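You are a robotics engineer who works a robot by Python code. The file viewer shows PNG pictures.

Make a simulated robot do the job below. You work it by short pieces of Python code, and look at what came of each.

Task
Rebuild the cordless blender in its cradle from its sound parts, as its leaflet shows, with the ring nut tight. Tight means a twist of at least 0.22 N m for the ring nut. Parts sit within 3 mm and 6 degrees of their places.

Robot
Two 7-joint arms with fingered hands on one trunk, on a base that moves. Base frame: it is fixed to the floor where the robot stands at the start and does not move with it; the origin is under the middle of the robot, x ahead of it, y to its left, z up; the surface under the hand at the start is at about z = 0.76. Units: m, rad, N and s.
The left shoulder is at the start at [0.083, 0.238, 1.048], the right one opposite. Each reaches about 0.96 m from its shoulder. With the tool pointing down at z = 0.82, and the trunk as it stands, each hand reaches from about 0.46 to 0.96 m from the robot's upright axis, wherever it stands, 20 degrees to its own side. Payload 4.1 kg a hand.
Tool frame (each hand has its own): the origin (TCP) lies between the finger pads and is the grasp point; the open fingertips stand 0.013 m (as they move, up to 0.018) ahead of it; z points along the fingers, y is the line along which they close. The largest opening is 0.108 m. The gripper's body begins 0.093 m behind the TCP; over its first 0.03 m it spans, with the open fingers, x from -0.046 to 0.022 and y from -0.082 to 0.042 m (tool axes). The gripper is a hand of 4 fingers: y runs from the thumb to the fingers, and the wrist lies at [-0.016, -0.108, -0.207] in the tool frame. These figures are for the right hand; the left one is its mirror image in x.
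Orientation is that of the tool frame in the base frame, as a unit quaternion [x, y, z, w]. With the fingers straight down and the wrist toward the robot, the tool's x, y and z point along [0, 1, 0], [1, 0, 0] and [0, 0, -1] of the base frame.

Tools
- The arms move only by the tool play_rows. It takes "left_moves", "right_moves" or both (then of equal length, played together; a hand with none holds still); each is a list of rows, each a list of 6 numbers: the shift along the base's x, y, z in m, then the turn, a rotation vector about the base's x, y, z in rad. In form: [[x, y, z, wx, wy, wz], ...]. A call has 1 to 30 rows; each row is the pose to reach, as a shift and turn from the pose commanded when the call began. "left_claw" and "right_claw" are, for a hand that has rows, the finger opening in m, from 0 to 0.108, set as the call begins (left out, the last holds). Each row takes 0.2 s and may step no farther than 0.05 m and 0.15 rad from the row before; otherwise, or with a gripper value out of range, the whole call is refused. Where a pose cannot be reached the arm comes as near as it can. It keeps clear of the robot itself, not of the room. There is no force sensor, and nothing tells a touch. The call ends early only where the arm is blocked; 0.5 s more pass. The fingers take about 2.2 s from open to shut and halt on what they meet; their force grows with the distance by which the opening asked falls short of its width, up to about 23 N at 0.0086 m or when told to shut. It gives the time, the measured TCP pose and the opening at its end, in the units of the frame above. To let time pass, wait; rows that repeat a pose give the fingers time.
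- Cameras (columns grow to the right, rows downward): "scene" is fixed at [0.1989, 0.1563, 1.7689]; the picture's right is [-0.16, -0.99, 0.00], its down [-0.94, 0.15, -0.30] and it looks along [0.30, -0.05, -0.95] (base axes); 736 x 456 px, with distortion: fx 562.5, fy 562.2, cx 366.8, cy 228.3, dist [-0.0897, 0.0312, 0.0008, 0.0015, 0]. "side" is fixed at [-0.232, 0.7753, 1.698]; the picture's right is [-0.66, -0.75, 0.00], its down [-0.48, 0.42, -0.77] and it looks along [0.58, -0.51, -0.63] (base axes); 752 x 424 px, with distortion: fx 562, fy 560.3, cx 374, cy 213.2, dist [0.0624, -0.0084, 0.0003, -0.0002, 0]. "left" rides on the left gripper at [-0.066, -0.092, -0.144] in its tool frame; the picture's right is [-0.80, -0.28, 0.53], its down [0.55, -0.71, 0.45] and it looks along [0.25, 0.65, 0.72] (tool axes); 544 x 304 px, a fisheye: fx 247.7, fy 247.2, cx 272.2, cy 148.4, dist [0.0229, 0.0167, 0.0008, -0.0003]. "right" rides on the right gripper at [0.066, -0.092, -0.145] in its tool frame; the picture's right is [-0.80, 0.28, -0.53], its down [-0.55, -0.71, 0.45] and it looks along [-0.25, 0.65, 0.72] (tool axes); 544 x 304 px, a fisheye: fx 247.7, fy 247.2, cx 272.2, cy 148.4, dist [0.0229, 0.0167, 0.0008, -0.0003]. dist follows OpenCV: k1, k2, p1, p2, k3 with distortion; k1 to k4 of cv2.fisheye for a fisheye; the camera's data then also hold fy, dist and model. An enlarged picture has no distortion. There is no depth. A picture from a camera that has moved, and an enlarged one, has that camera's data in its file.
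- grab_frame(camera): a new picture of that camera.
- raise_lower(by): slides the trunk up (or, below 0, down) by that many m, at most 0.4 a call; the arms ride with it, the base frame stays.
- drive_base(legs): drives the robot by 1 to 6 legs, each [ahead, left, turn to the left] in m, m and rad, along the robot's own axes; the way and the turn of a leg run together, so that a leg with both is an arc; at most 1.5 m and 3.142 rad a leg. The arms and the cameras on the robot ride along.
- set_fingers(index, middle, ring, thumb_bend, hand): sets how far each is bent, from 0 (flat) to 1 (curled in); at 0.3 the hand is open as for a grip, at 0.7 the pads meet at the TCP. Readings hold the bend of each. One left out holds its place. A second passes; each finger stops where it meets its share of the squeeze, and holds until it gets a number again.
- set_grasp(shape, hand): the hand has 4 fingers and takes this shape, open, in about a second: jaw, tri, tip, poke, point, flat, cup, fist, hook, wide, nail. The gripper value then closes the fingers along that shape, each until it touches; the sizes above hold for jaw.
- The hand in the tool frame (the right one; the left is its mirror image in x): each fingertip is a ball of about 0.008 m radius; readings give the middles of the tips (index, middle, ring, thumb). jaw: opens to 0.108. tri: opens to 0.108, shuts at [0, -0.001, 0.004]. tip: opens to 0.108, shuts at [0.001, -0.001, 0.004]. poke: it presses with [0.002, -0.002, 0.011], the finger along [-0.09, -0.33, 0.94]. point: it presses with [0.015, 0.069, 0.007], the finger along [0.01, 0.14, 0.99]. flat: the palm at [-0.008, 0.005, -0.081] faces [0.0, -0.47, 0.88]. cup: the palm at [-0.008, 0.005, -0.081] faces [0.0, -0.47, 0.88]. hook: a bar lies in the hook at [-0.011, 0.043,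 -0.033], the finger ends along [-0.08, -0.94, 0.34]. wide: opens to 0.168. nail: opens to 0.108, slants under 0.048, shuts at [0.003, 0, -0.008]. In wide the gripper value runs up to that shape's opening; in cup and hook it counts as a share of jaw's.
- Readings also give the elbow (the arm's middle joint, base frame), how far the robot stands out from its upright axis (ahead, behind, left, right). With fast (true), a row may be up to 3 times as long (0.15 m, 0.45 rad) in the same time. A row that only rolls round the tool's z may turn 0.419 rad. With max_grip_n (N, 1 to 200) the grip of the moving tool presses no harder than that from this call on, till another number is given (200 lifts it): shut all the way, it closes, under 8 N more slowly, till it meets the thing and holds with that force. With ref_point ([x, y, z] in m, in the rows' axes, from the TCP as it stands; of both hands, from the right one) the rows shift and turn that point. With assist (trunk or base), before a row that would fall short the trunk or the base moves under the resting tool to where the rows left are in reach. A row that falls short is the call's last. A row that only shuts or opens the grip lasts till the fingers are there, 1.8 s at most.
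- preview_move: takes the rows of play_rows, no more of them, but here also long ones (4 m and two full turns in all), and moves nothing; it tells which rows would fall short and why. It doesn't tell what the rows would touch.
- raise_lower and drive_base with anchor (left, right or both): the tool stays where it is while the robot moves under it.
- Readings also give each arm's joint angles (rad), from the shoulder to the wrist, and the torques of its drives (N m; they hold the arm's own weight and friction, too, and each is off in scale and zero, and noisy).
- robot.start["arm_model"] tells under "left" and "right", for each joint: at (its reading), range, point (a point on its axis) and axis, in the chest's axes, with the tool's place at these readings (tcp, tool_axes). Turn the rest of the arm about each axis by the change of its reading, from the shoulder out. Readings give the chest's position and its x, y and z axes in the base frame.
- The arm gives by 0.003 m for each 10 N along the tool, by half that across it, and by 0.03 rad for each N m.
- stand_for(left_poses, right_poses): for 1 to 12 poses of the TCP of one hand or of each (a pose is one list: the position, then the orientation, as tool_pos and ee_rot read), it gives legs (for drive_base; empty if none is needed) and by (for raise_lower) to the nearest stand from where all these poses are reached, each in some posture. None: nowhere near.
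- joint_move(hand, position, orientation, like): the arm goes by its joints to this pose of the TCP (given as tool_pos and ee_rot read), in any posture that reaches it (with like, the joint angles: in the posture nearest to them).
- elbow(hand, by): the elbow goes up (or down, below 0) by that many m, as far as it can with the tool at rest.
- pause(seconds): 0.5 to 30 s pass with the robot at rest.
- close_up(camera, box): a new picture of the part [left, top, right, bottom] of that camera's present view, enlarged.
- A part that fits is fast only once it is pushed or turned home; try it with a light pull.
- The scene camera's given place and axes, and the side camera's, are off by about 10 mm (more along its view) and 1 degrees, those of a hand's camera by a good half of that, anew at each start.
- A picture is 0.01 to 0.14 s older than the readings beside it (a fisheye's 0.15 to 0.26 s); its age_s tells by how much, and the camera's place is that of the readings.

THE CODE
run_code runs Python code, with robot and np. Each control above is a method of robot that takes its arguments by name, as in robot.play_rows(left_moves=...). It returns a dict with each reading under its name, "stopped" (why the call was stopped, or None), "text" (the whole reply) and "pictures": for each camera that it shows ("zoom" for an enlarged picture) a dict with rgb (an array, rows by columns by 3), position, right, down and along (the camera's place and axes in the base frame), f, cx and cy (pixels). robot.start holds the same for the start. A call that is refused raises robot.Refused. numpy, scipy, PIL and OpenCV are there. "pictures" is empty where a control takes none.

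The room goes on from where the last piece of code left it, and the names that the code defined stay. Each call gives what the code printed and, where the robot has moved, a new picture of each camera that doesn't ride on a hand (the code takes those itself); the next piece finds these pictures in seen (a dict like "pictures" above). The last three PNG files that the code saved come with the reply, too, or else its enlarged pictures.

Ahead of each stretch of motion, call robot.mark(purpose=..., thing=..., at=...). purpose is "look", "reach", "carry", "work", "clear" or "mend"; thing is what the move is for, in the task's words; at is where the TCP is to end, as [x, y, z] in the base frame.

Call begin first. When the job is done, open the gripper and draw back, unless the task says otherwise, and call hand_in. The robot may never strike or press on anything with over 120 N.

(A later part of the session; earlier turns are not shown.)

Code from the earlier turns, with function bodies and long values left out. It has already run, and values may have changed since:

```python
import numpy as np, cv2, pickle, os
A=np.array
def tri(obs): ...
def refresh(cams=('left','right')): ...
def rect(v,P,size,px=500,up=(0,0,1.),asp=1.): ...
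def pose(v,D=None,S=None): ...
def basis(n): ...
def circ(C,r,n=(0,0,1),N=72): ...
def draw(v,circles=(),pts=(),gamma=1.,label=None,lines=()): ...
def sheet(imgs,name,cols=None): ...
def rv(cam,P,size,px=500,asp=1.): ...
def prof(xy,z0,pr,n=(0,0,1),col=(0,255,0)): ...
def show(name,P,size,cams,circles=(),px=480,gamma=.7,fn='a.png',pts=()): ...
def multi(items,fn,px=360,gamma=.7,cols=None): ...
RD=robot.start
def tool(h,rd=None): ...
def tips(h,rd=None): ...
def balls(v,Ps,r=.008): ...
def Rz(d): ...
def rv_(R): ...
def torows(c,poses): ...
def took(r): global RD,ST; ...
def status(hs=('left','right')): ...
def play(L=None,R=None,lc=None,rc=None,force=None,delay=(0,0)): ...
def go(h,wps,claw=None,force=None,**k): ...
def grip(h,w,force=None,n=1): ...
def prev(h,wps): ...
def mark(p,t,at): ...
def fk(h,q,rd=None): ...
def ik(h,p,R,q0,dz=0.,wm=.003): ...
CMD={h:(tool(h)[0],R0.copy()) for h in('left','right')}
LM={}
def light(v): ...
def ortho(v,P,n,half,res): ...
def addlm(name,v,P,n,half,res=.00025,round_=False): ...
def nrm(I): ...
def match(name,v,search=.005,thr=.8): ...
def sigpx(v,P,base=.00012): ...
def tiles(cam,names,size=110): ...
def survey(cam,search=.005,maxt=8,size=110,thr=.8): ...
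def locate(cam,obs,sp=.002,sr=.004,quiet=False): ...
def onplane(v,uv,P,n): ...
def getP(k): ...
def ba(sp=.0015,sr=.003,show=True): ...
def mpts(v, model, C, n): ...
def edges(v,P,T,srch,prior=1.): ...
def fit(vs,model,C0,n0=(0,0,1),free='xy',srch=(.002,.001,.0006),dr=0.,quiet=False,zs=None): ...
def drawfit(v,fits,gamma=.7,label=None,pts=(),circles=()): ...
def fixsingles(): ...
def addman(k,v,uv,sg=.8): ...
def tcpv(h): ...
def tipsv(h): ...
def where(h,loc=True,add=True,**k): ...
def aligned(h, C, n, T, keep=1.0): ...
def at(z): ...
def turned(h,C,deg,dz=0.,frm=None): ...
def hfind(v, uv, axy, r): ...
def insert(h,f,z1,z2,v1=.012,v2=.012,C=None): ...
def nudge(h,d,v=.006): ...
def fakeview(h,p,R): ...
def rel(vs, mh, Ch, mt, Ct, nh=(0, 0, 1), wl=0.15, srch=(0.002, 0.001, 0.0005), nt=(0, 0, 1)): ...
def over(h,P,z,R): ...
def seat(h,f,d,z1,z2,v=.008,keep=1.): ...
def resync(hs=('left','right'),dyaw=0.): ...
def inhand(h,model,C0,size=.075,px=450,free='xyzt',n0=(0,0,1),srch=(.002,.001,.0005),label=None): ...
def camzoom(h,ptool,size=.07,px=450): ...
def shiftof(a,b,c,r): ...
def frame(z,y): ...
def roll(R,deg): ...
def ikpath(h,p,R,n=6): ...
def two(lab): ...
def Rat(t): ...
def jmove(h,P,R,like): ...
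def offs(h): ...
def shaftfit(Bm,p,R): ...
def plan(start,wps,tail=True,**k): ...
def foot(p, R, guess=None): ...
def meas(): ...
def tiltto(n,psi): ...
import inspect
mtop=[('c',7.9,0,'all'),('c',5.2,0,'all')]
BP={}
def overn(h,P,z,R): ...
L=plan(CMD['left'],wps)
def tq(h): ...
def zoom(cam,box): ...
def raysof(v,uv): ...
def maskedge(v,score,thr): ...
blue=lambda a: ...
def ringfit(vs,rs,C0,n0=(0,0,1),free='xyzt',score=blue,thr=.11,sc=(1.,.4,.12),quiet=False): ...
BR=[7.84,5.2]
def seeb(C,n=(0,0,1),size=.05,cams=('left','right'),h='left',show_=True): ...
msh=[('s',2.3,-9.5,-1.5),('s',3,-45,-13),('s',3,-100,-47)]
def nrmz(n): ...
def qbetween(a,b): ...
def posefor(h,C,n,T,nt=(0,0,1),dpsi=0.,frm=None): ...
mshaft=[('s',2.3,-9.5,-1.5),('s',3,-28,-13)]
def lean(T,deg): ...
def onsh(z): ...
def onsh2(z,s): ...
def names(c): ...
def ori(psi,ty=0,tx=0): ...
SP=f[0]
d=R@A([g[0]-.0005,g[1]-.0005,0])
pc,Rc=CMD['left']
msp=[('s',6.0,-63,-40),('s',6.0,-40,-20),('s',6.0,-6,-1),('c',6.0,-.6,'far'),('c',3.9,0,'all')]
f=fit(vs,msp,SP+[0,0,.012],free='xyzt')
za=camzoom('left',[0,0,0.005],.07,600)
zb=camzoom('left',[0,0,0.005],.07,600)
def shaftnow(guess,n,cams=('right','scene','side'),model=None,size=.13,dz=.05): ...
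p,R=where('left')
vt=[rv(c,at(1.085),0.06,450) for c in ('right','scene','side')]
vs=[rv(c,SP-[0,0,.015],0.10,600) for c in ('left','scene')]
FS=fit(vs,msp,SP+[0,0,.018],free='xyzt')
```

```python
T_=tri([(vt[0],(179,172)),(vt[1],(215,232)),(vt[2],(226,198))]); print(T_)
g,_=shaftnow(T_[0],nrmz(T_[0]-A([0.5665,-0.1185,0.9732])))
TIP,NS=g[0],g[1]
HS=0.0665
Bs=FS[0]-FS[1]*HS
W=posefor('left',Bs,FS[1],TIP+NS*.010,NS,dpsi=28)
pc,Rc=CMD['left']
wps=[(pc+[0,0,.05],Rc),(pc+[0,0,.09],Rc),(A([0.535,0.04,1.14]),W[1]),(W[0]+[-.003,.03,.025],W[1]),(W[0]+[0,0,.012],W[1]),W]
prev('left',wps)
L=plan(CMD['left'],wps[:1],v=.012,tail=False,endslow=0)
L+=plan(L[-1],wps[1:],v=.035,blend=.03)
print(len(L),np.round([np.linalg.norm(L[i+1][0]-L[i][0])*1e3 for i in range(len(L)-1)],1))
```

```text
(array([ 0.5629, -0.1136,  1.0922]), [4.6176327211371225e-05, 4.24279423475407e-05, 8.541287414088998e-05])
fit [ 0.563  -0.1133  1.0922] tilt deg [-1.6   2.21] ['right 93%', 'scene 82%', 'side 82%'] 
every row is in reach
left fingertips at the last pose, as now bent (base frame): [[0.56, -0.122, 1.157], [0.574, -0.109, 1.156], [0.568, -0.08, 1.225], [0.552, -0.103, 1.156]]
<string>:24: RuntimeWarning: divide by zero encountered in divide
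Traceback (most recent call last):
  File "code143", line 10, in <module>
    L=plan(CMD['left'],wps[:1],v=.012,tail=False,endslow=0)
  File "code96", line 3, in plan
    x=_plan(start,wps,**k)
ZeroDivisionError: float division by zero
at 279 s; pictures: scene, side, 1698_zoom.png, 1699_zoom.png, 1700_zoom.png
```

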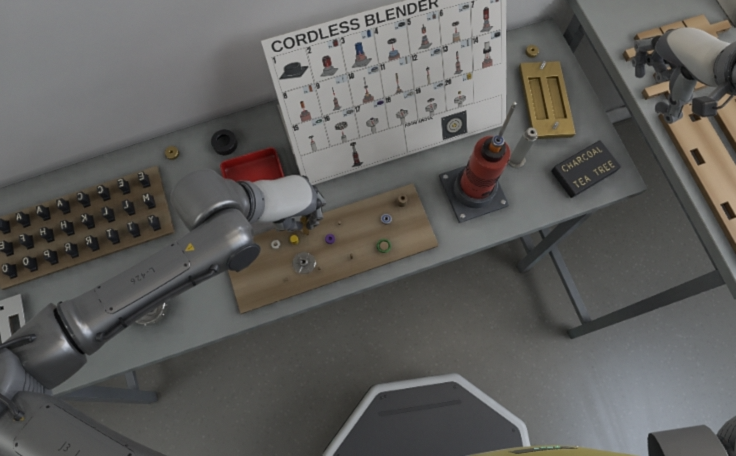

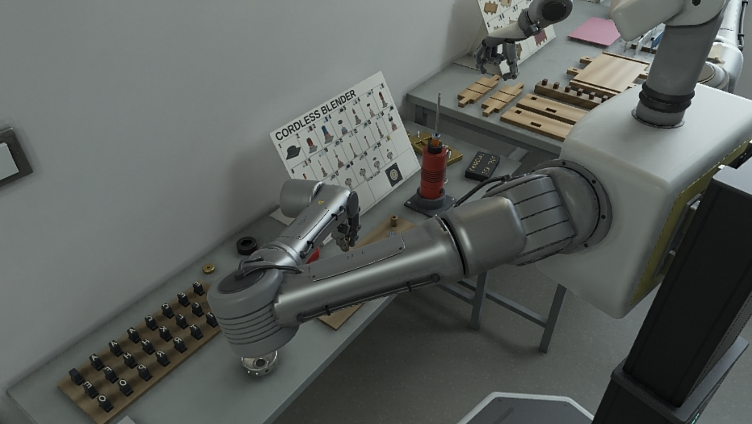

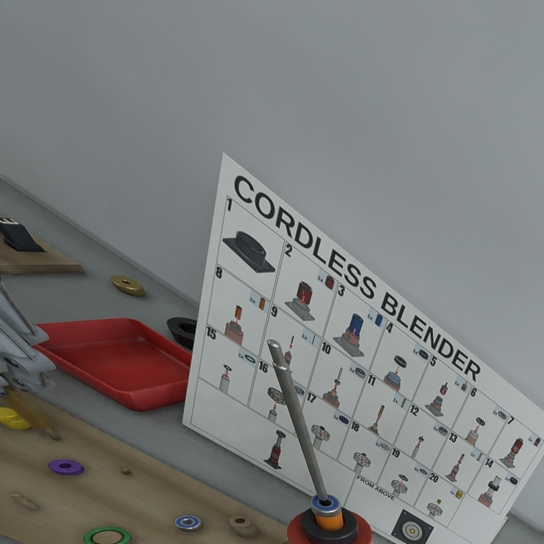

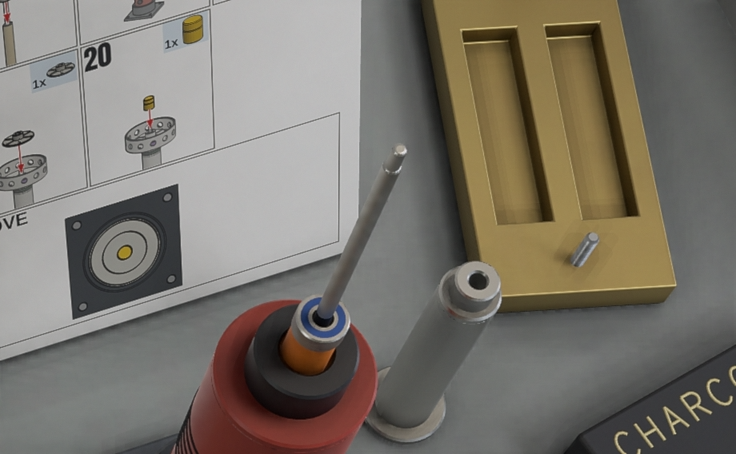

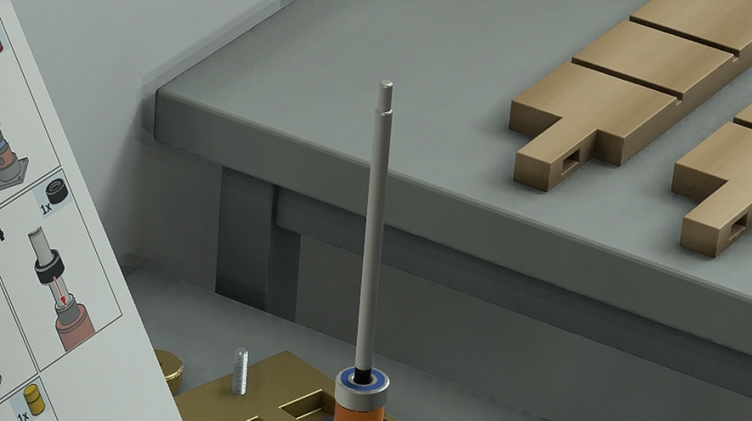

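```python
go('left',wps[1:],v=.03,blend=.03)
refresh(['left','right','scene','side']); p,R=where('left')
mlow=[('s',6.0,2,22),('c',5.9,.5,'near')]; mall=mlow+[('s',6.0,24,42),('s',6.0,60,65),('c',6.0,66,'far'),('c',3.9,66.5,'all')]
vs=[rv(c,TIP+[0,0,.03],0.12,700) for c in ('left','right','side')]
f=fit(vs,mall,TIP+NS*.009,NS,free='xyzt',srch=(.004,.002,.001,.0005)); print('top in tool',np.round((f[0]+f[1]*HS-p)@R*1e3,1),np.degrees(f[1]@R)[:2], RD['left_width'])
sheet([drawfit(v,[f,(TIP,NS,mshaft)]) for v in vs],'a.png',cols=3)
```

```text
locate ('left', 119) n 19 in 19 med 0.39 corr mm [ 0.7 -2.2  1.2] deg [ 0.   -0.04  0.01] sd mm [0.88 0.54 0.33]
left vis [ 0.5607 -0.1111  1.1597] vis-cmd [-0.7 -0.7 -0.9] [-0.09 -0.24 -0.32] read-cmd [-1.9  1.1 -1.7] [-0.14 -0.18 -0.48] w 0.0034
fit [ 0.5633 -0.1113  1.1023] tilt deg [-2.11  1.17] ['left 46%', 'right 64%', 'side 57%'] 
top in tool [ 0.9  0.5 -9.1] [-0.9941  4.8256] 0.0034
at 284 s; pictures: scene, side
```

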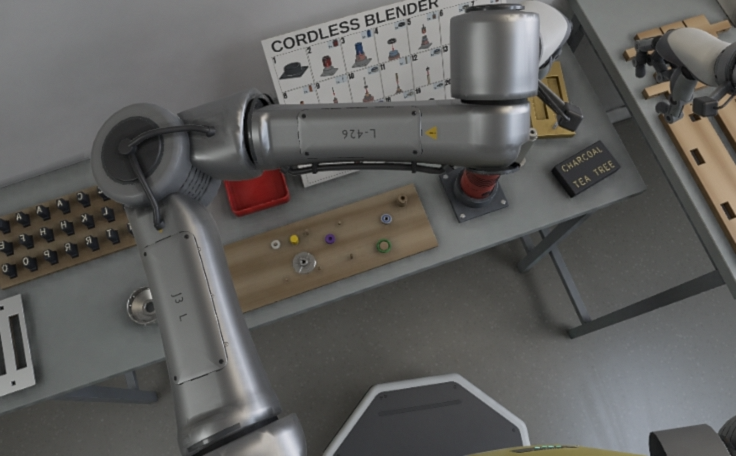

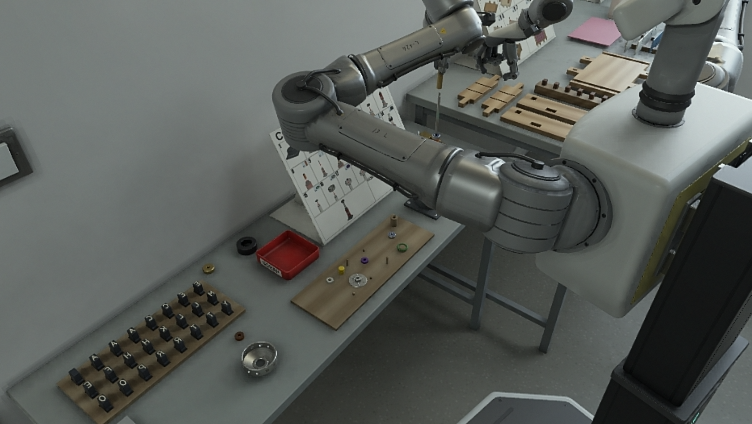

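```python
vs=[rv(c,TIP+[0,0,.005],0.07,600) for c in ('left','right','side')]
d,F=rel(vs,mlow,f[0],mshaft,TIP,nh=f[1],nt=NS)
sheet([drawfit(v,F[i]) for i,v in enumerate(vs)],'b.png',cols=3)
```

```text
left held [ 0.5634 -0.1125  1.1023] 80% target [ 0.5649 -0.114   1.0922] 83% side -1.09 along -1.82 mm
right held [ 0.5631 -0.1116  1.1023] 91% target [ 0.5654 -0.1081  1.0922] 85% side -0.26 along -4.15 mm
side held [ 0.5636 -0.1115  1.1023] 100% target [ 0.5632 -0.1138  1.0922] 37% side -1.82 along -1.44 mm
offset mm [0.66 1.3 ]
at 284 s; pictures: b.png
```

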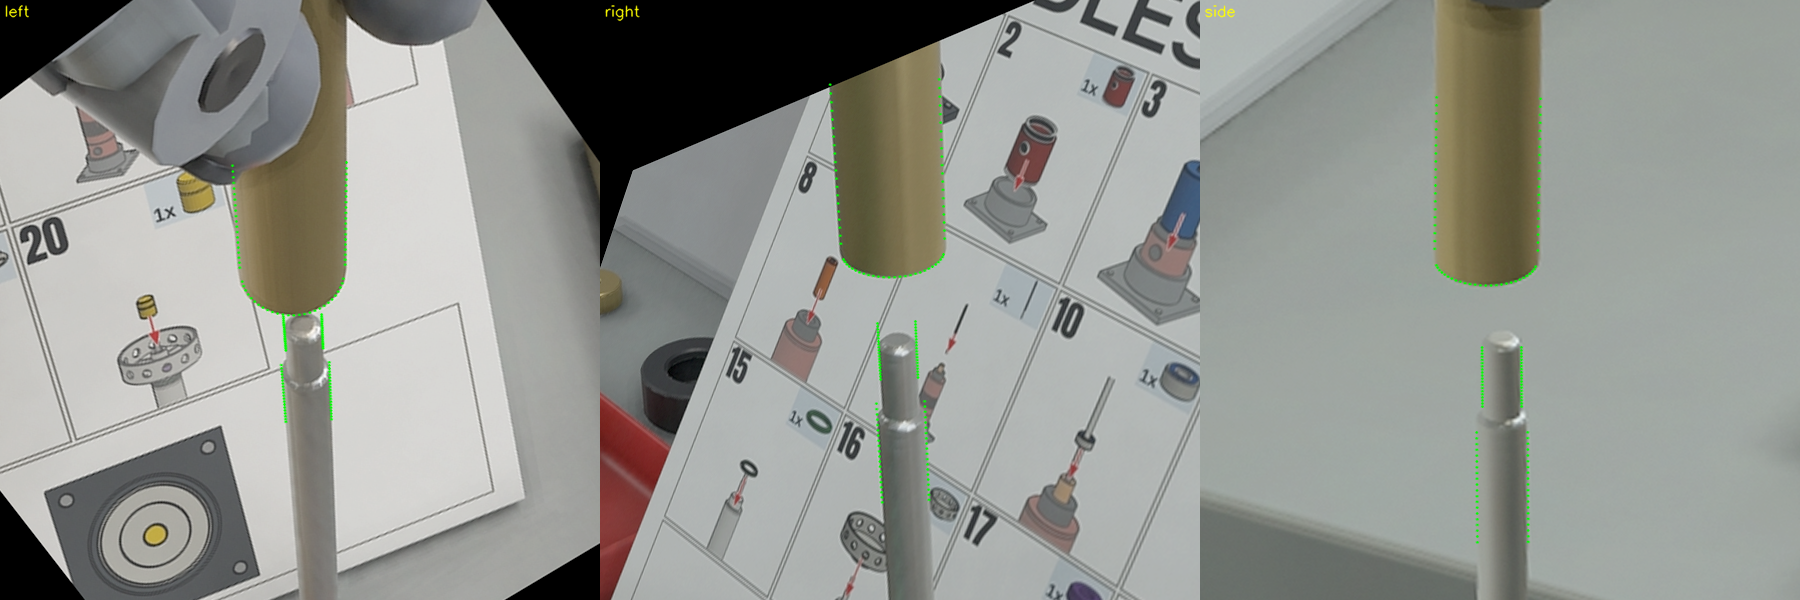

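```python
Bs=A([TIP[0]+.0007,TIP[1]+.00135,f[0][2]])
w1=posefor('left',Bs,f[1],TIP+NS*.003,NS); w2=posefor('left',Bs,f[1],TIP-NS*.008,NS)
t0=tq('left'); go('left',[w1,w2],v=.005,blend=.001); print('dtq',np.round(tq('left')-t0,2))
refresh(['left','right','side']); p,R=where('left')
vs=[rv(c,TIP+[0,0,-.005],0.09,600) for c in ('left','right','side')]
mlow=[('s',6.0,2,30),('c',5.9,.5,'near')]
f=fit(vs,mlow,TIP-NS*.008,NS,free='xyzt')
mbelow=[('s',2.9,-32,-8)]
d,F=rel(vs,mlow,f[0],mbelow,f[0],nh=f[1],nt=NS,wl=.02)
sheet([drawfit(v,F[i]) for i,v in enumerate(vs)],'a.png',cols=3)
```

```text
dtq [ 0.67 -0.61 -0.17  0.91  0.08 -0.05  0.01]
locate ('left', 120) n 17 in 17 med 0.32 corr mm [-0.4 -0.4 -0.3] deg [-0.04 -0.02 -0.01] sd mm [0.83 0.6  0.34]
left vis [ 0.5611 -0.1108  1.1411] vis-cmd [-0.4  0.2 -1.4] [-0.03 -0.49 -0.31] read-cmd [-1.2 -0.7 -1.4] [-0.12 -0.39 -0.49] w 0.0012
fit [ 0.5637 -0.1151  1.084 ] tilt deg [-2.39  4.72] ['left 92%', 'right 86%', 'side 73%'] 
left held [ 0.5637 -0.1152  1.084 ] 91% target [ 0.5612 -0.1136  1.084 ] 100% side 0.92 along 2.87 mm
right held [ 0.5635 -0.1153  1.084 ] 89% target [ 0.5632 -0.1138  1.084 ] 97% side 0.99 along -1.18 mm
side held [ 0.5651 -0.1167  1.084 ] 95% target [ 0.5637 -0.1146  1.084 ] 90% side 0.31 along 2.50 mm
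offset mm [ 0.52 -1.07]
at 286 s; pictures: scene, side, a.png
```

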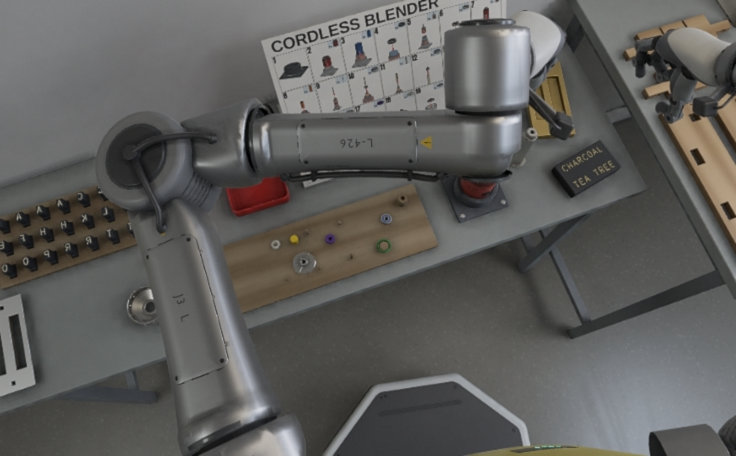

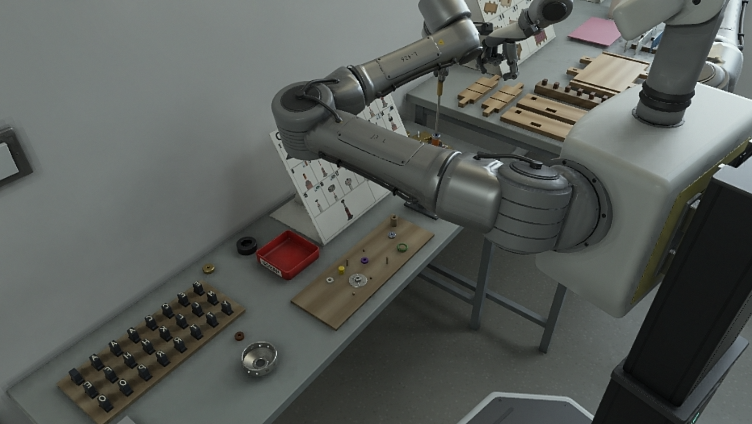

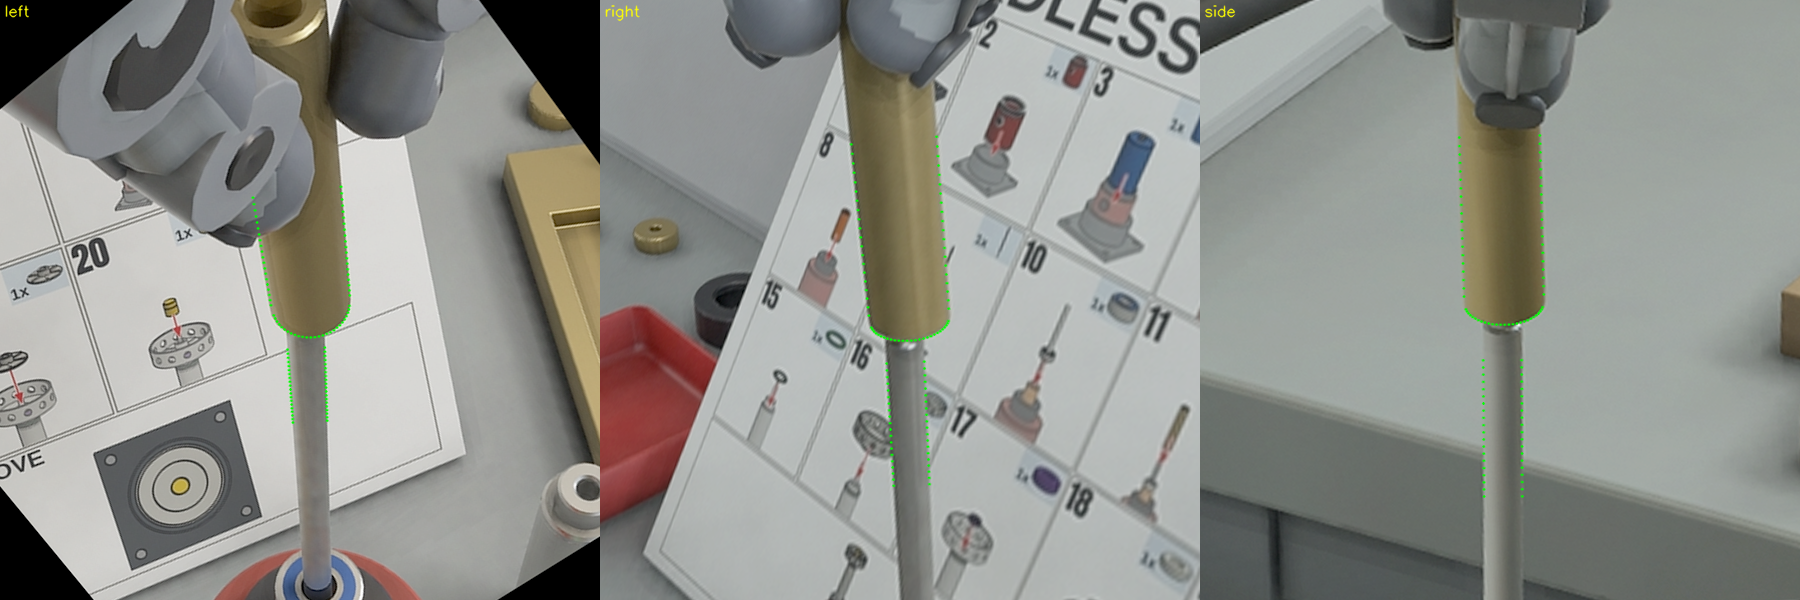

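```python
T0=f[0]-d
w1=posefor('left',f[0],f[1],T0-NS*.001,NS); w2=posefor('left',f[0],f[1],T0-NS*.014,NS)
t0=tq('left'); go('left',[w1,w2],v=.004,blend=.001); print('dtq',np.round(tq('left')-t0,2))
refresh(['left','right','side']); p,R=where('left')
vs=[rv(c,TIP+[0,0,-.005],0.12,600) for c in ('left','right','side')]
f=fit(vs,mlow,T0-NS*.014,NS,free='xyzt',srch=(.004,.002,.001,.0005))
print('top in tool',np.round((f[0]+f[1]*HS-p)@R*1e3,1),np.degrees(f[1]@R)[:2], RD['left_width'])
sheet([drawfit(v,[f]) for i,v in enumerate(vs)],'a.png',cols=3)
```

```text
dtq [ 0.04  0.09  0.03 -0.26 -0.1   0.06 -0.09]
locate ('left', 121) n 17 in 17 med 0.46 corr mm [-0.9 -0.9 -0.2] deg [-0.02  0.02  0.1 ] sd mm [0.81 0.58 0.34]
left vis [ 0.5616 -0.1123  1.1276] vis-cmd [-0.6  0.7 -1. ] [-0.02 -0.24 -0.34] read-cmd [-1.1  0.6  0.1] [-0.08 -0.15 -0.43] w 0.0021
fit [ 0.5643 -0.1141  1.0701] tilt deg [-2.7   1.59] ['left 64%', 'right 95%', 'side 100%'] 
top in tool [-0.3  0.5 -8.9] [-0.8016  2.1141] 0.0021
at 288 s; pictures: scene, side, a.png
```

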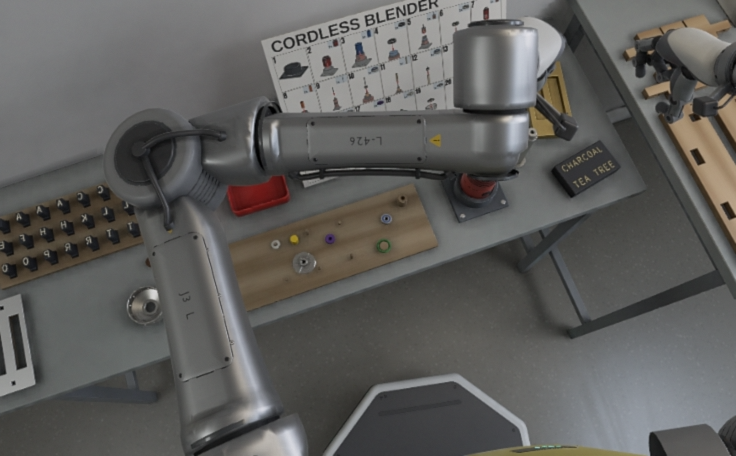

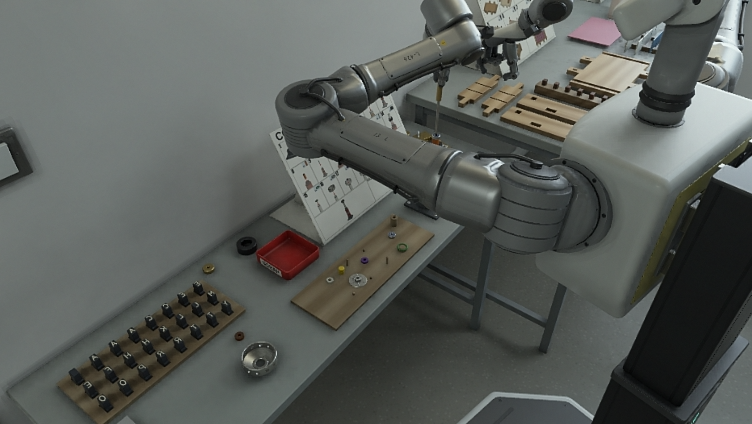

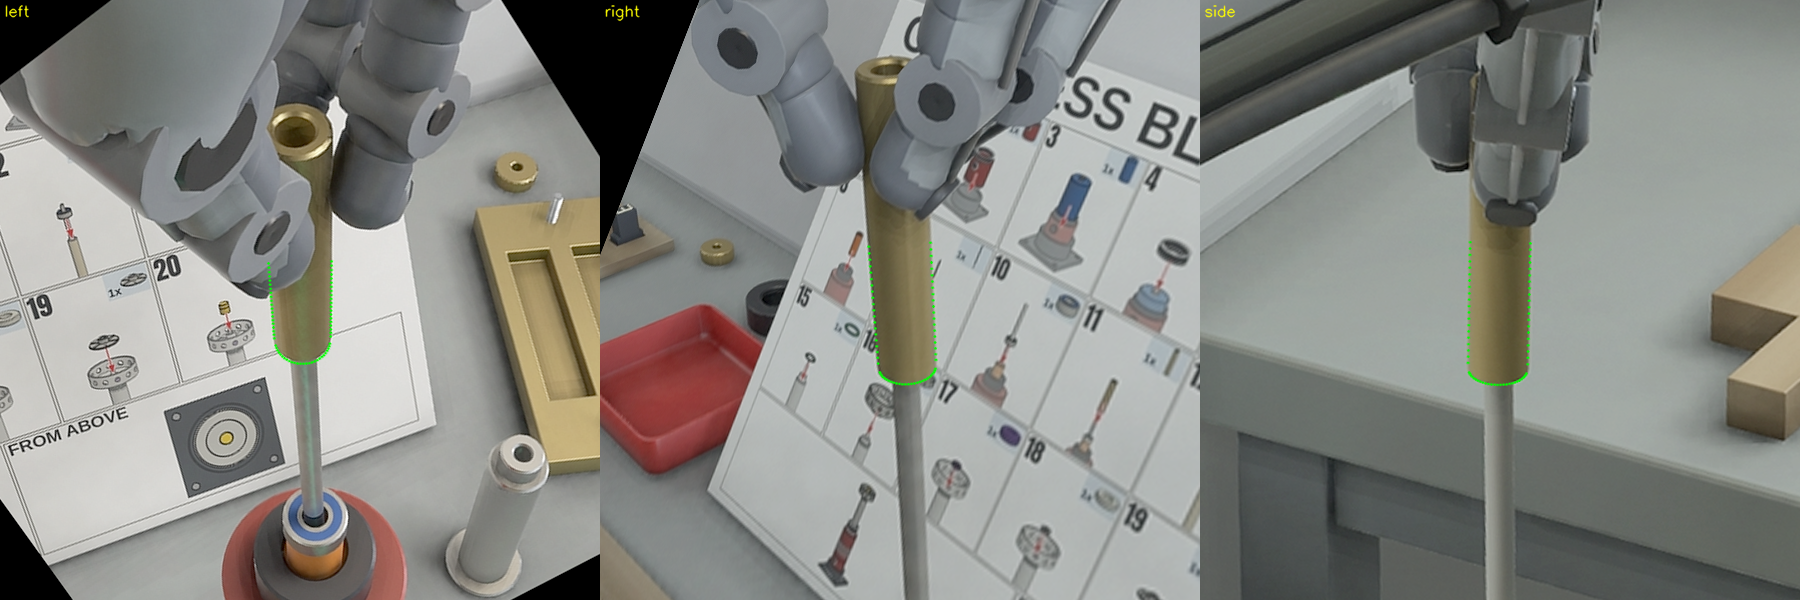

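```python
nv=A([0,0,1.])
w1=posefor('left',f[0],f[1],A([0.5660,-0.1165,1.03]),nrmz(f[1]*.4+nv*.6)); w2=posefor('left',f[0],f[1],A([0.5667,-0.1180,0.9745]),nrmz(f[1]*.15+nv*.85))
t0=tq('left'); go('left',[w1,w2],v=.014,blend=.02); print('dtq',np.round(tq('left')-t0,2))
refresh(['left','right','side']); p,R=where('left')
vs=[rv(c,at(1.02),0.16,600) for c in ('left','right','side')]
f=fit(vs[:2],mlow,A([0.5667,-0.1180,0.9745]),nv,free='xyzt',srch=(.004,.002,.001,.0005))
print('top in tool',np.round((f[0]+f[1]*HS-p)@R*1e3,1),np.degrees(f[1]@R)[:2], RD['left_width'],RD['left_elbow'])
sheet([drawfit(v,[f]) for i,v in enumerate(vs)],'a.png',cols=3)
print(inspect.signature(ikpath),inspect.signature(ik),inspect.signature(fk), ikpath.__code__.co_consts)
```

```text
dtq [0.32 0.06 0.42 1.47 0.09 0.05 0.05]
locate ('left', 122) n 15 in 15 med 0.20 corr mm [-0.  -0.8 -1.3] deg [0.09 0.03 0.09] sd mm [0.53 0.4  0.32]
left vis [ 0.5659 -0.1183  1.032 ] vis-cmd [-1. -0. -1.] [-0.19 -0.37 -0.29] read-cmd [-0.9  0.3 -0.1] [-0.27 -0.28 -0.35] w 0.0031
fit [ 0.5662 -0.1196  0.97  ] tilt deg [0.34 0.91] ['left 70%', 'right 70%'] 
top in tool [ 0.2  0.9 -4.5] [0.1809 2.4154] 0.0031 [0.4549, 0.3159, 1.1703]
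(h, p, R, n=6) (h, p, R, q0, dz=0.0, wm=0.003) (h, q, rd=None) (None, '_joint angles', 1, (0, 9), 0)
at 291 s; pictures: scene, side, a.png
```

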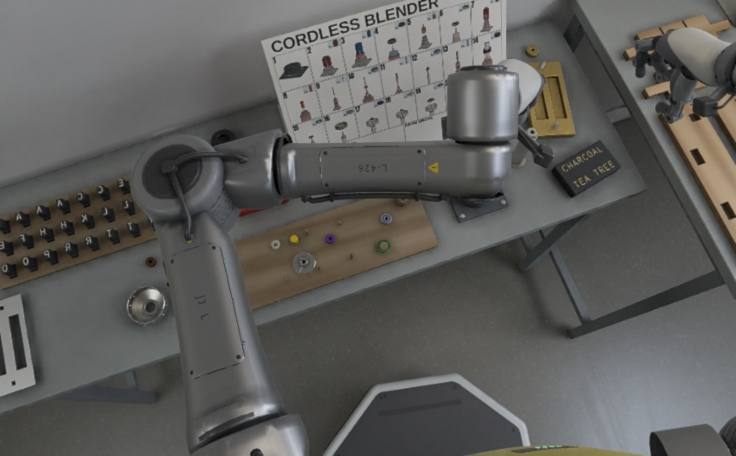

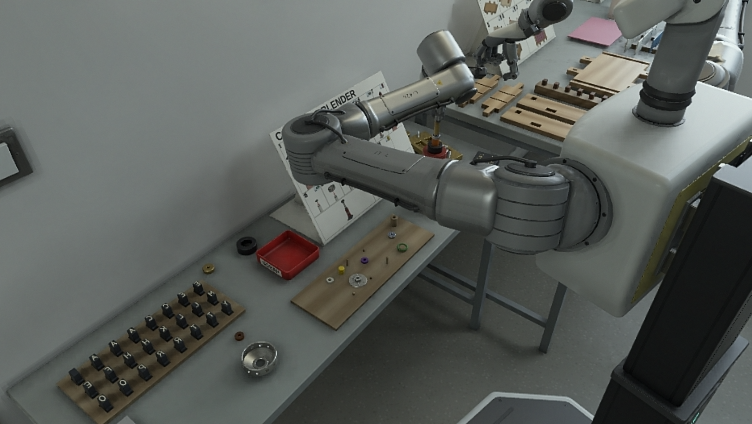

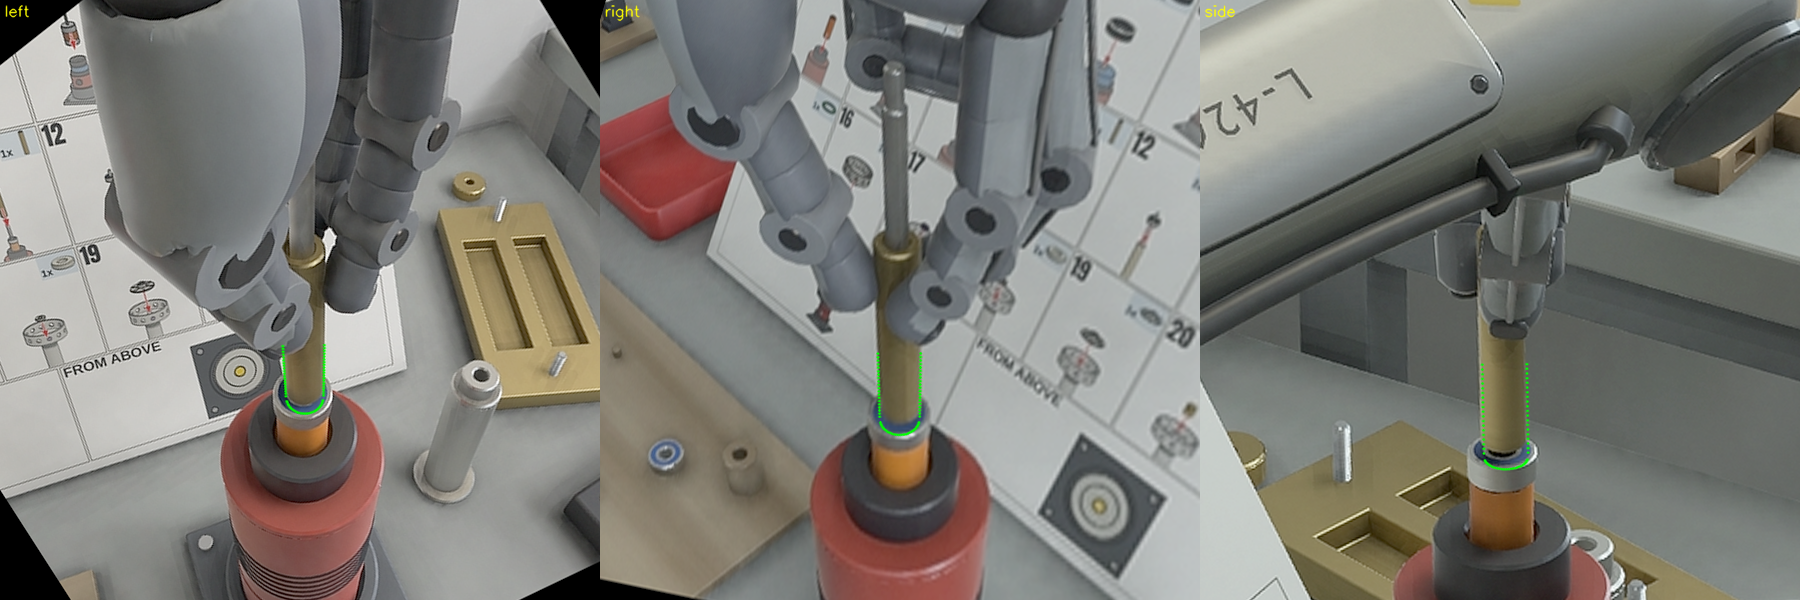

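```python
pc,Rc=CMD['left']; dx=nrmz(Rc[:,0]*[1,1,0])
Rb=ori(-100,0,-5)
hov=overn('left',BP['b1'],0.790,Rb)
w_a=[(pc+dx*.028+[0,0,.012],Rc),(pc+dx*.04+[-.02,.05,.01],ori(-55))]
w_b=[(A([0.535,0.05,0.90]),Rb),(hov,Rb)]
print(ikpath('left',hov,Rb))
prev('left',w_a+w_b)
```

```text
(array([ 0.8299,  0.7547, -1.0637,  1.8416,  1.5586, -0.9736, -0.7546]), (np.float64(2.799750525491936e-06), np.float64(0.4363619058264887)))
every row is in reach
left fingertips at the last pose, as now bent (base frame): [[0.519, 0.05, 0.787], [0.538, 0.045, 0.787], [0.558, 0.063, 0.856], [0.531, 0.067, 0.786]]
at 291 s; pictures: scene, side
```

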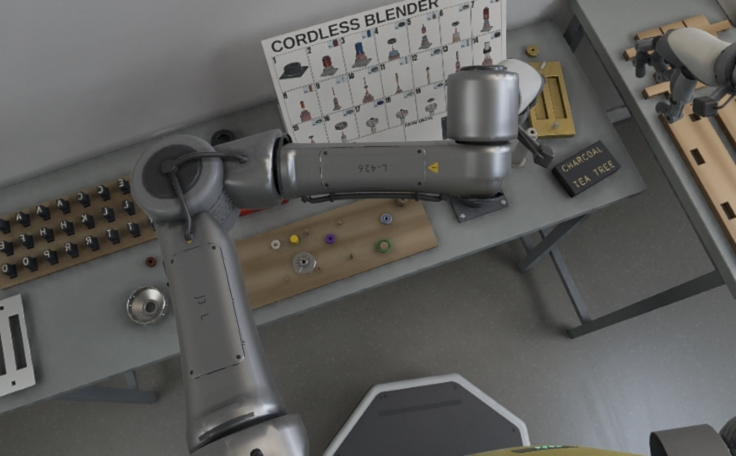

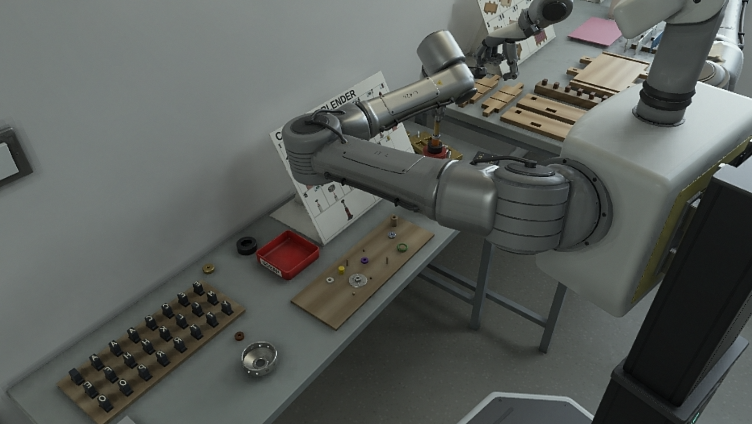

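```python
mark('clear','spacer',w_a[-1][0])
grip('left',0.032,n=3)
go('left',w_a,v=.02,blend=.02)
mark('reach','second bearing',overn('left',BP['b1'],0.768,Rb))
took(robot.set_grasp(shape='nail',hand='left'))
go('left',w_b,claw=0.030,force=5,v=.03)
refresh(['left','right','scene','side'])
p,R=where('left')
tp=tipsv('left'); print('tips tool',np.round((tp-p)@R*1e3,1).tolist())
vs=[rv(c,BP['b1']+[0,0,.005],0.12,700) for c in ('left','right')]
f=fit(vs[:1],mtop,BP['b1'],free='xy'); 
print('bearing in tool',np.round((f[0]-p)@R*1e3,1),'at the end',np.round((f[0]-p+[0,0,.021])@R*1e3,1),RD['left_elbow'])
sheet([drawfit(v,[f],pts=list(tp)+[p]) for v in vs],'a.png')
```

```text
few landmarks 1
left vis [0.5288 0.0555 0.7908] vis-cmd [-1.9 -0.1  0.1] [-0.1   0.   -0.57] read-cmd [-1.   0.2 -0.4] [-0.06 -0.   -0.68] w 0.0307
tips tool [[-0.1, 23.0, -6.8], [9.4, -4.0, -50.9], [26.8, -7.9, -59.8], [0.2, -23.7, -9.1]]
fit [0.5294 0.0556 0.7743] tilt deg [0. 0.] ['left 90%'] 
bearing in tool [ 0.6 -1.7 16.4] at the end [ 0.6  0.1 -4.5] [0.371, 0.448, 1.0733]
at 299 s; pictures: scene, side, a.png
```

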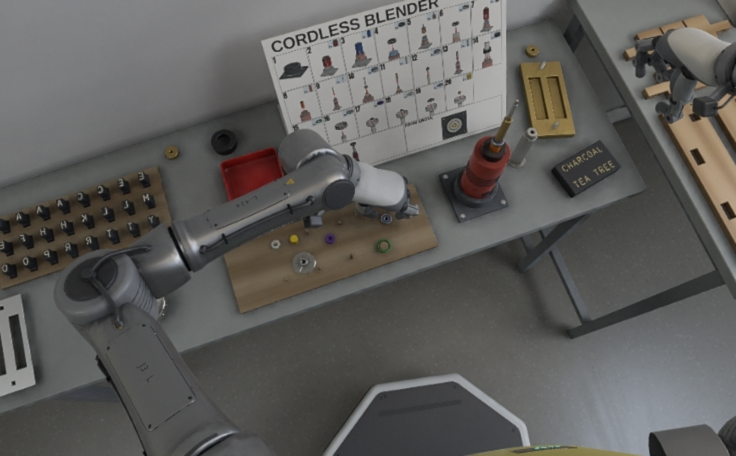

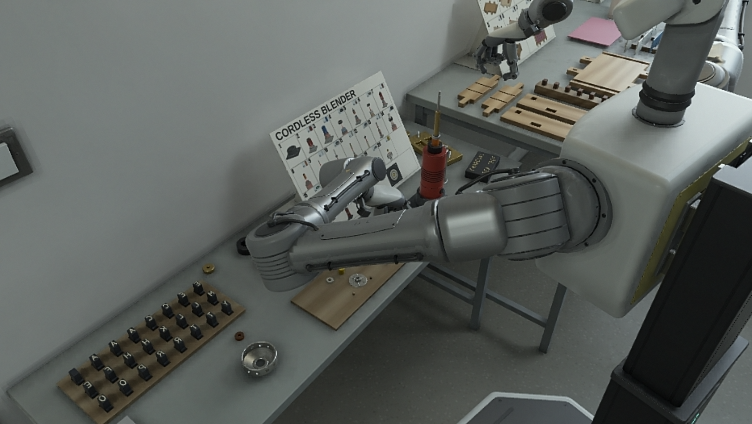

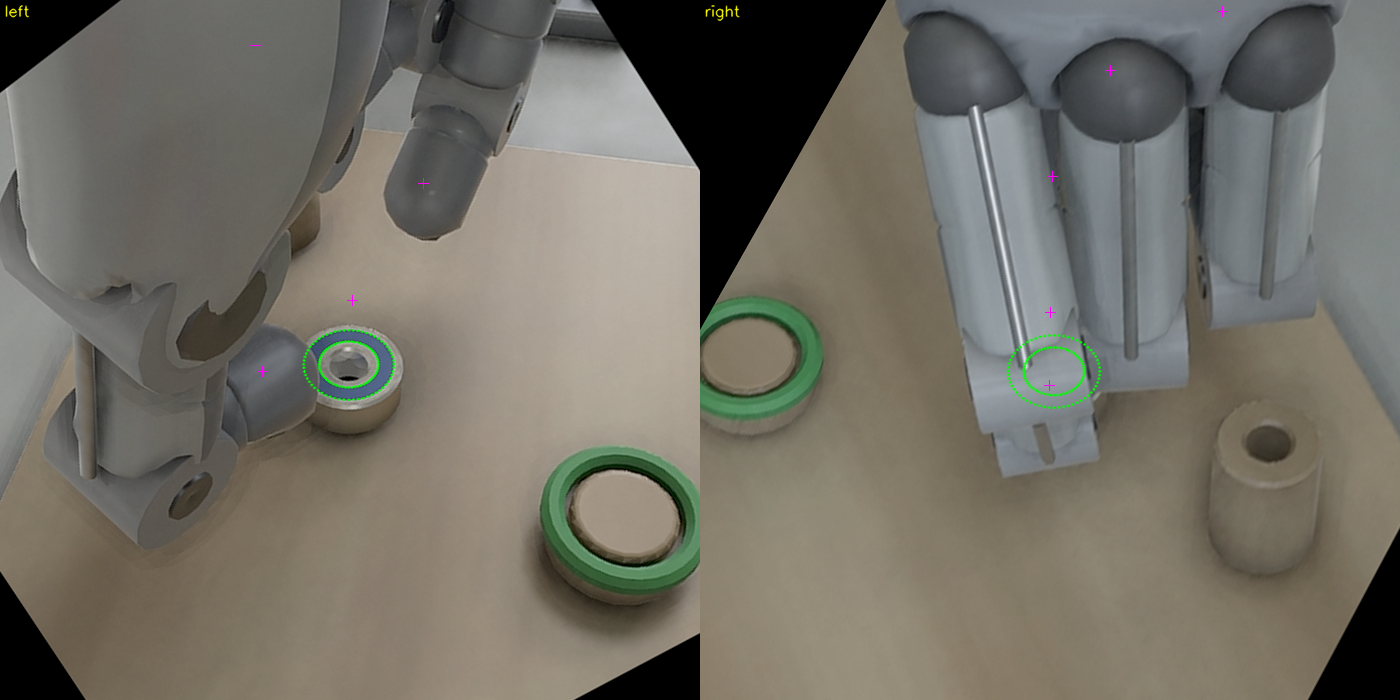

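```python
v=rv('left',BP['b1'],0.035,700)
f=ringfit([v],BR,BP['b1'],free='xyz'); g=(f[0]-p)@R; print('in tool',np.round(g*1e3,2))
f2=fit([v],[('c',7.84,0,'all'),('c',5.2,0,'all'),('c',9.35,-7.7,'near')],f[0],free='xyz'); print(np.round((f2[0]-p)@R*1e3,2))
print('implied TCP',BP['b1']-R@g,'cmd',CMD['left'][0],'read',RD['left_tool_pos'])
sheet([drawfit(v,[f2])],'a.png')
```

```text
ring [0.5291 0.0565 0.7753] tilt [0. 0.] inl 786/869
in tool [ 0.12 -2.47 15.31]
fit [0.529  0.0566 0.7755] tilt deg [ 0. -0.] ['left 87%'] 
[ 0.02 -2.56 15.14]
implied TCP [0.5285 0.0554 0.7898] cmd [0.5306 0.0555 0.7907] read [0.5296, 0.0557, 0.7903]
at 299 s; pictures: a.png
```

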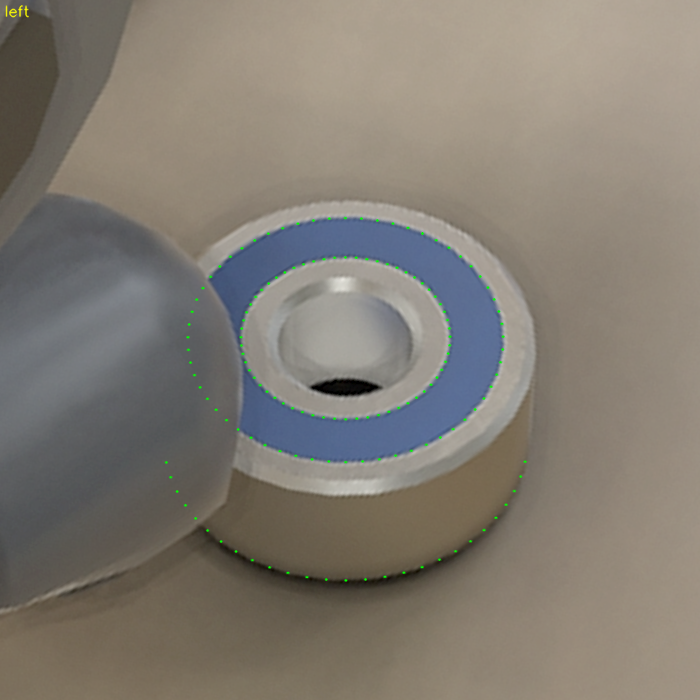

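```python
dd=R@(A([0.00005,-0.0025,0.0152])-A([-0.0013,-0.0003,-0.0060])); print(dd)
pc,Rc=CMD['left']; t0=tq('left')
go('left',[(pc+dd*[1,1,.5],Rc),(pc+dd,Rc)],v=.01,blend=.004); print('dtq',np.round(tq('left')-t0,2))
refresh(['left']); p,R=tcpv('left')
f=ringfit([rv('left',p+R@A([-.0013,0,-.006]),0.035,700)],BR,p+R@A([-.0013,0,-.006]),free='xyz'); print('in tool',np.round((f[0]-p)@R*1e3,2))
sheet([draw(rv('left',p,0.07,600))],'a.png')
```

```text
[ 0.0014  0.0001 -0.0213]
dtq [-0.38 -0.63 -0.22 -0.24 -0.1  -0.11 -0.07]
ring [0.5304 0.0576 0.7748] tilt [0. 0.] inl 868/868
in tool [-0.68 -0.23 -5.27]
at 300 s; pictures: scene, side, a.png
```

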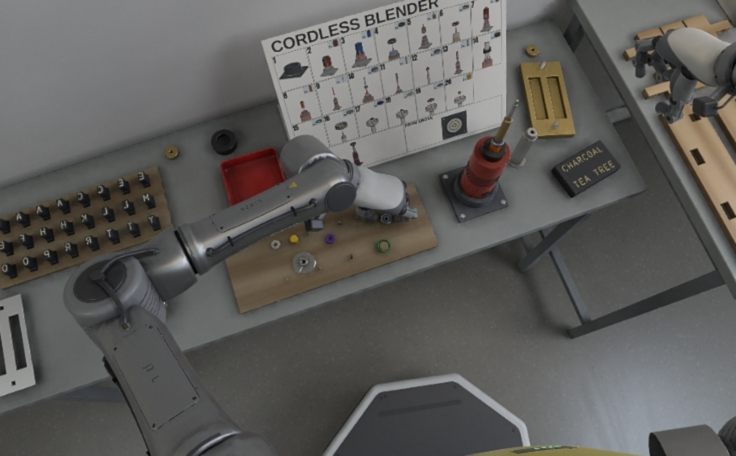

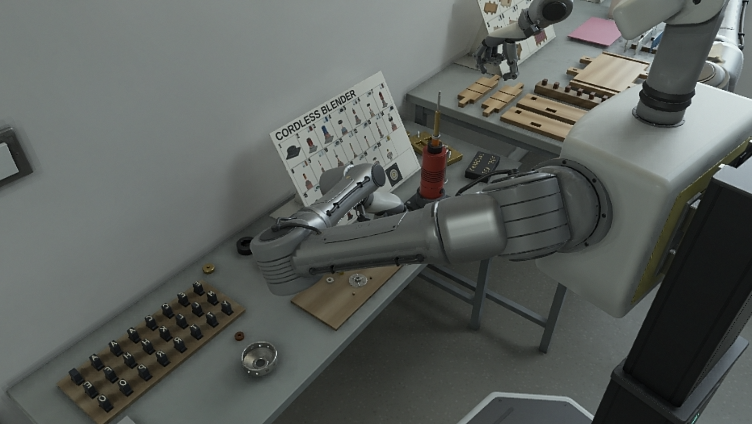

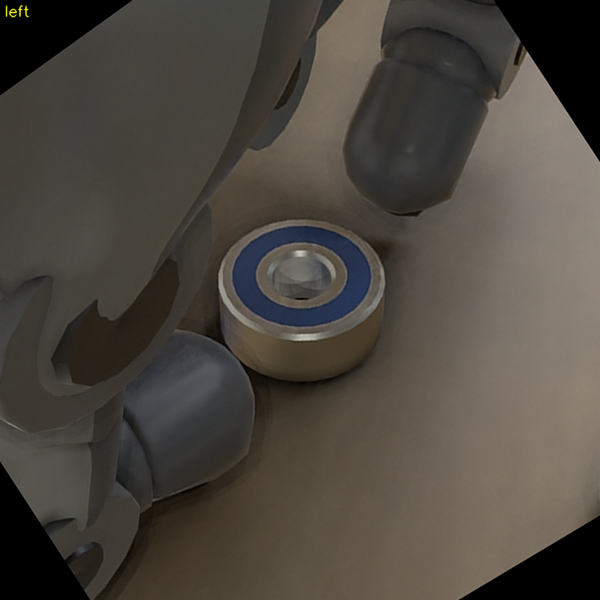

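```python
pc,Rc=CMD['left']; e=R@A([0.0005,0,0.0])+[0,0,-.0006]
play([(pc+e*s,Rc) for s in (.2,.4,.6,.8,1,1)],None,lc=0.0,force=5)
mark('carry','second bearing',at(1.048))
nudge('left',[0,0,.014],v=.006)
LM['b1']['on']=False
def inhandb(guess=(-.0013,-.001,-.004),ng=(0,0,-1),h='left'):
    refresh([h]); p,R=tcpv(h); C=p+R@A(guess); v=rv(h,C,0.04,700)
    f=ringfit([v],BR,C,R@A(ng,float)); print('in tool',np.round((f[0]-p)@R*1e3,2),'n tool deg',np.round(np.degrees((f[1]@R)[:2]),1),RD[h+'_width']); return f,v
f,v=inhandb()
refresh(['scene','right'])
ims=[drawfit(v,[f])]+[draw(rv(c,f[0],.06,700),gamma=.7) for c in ('scene',)]
sheet(ims,'a.png')
```

```text
ring [0.5292 0.0558 0.7853] tilt [ -7.4 -11.8] inl 494/670
in tool [-2.1   0.65 -2.7 ] n tool deg [-5.  17.8] 0.0127
at 304 s; pictures: scene, side, a.png
```

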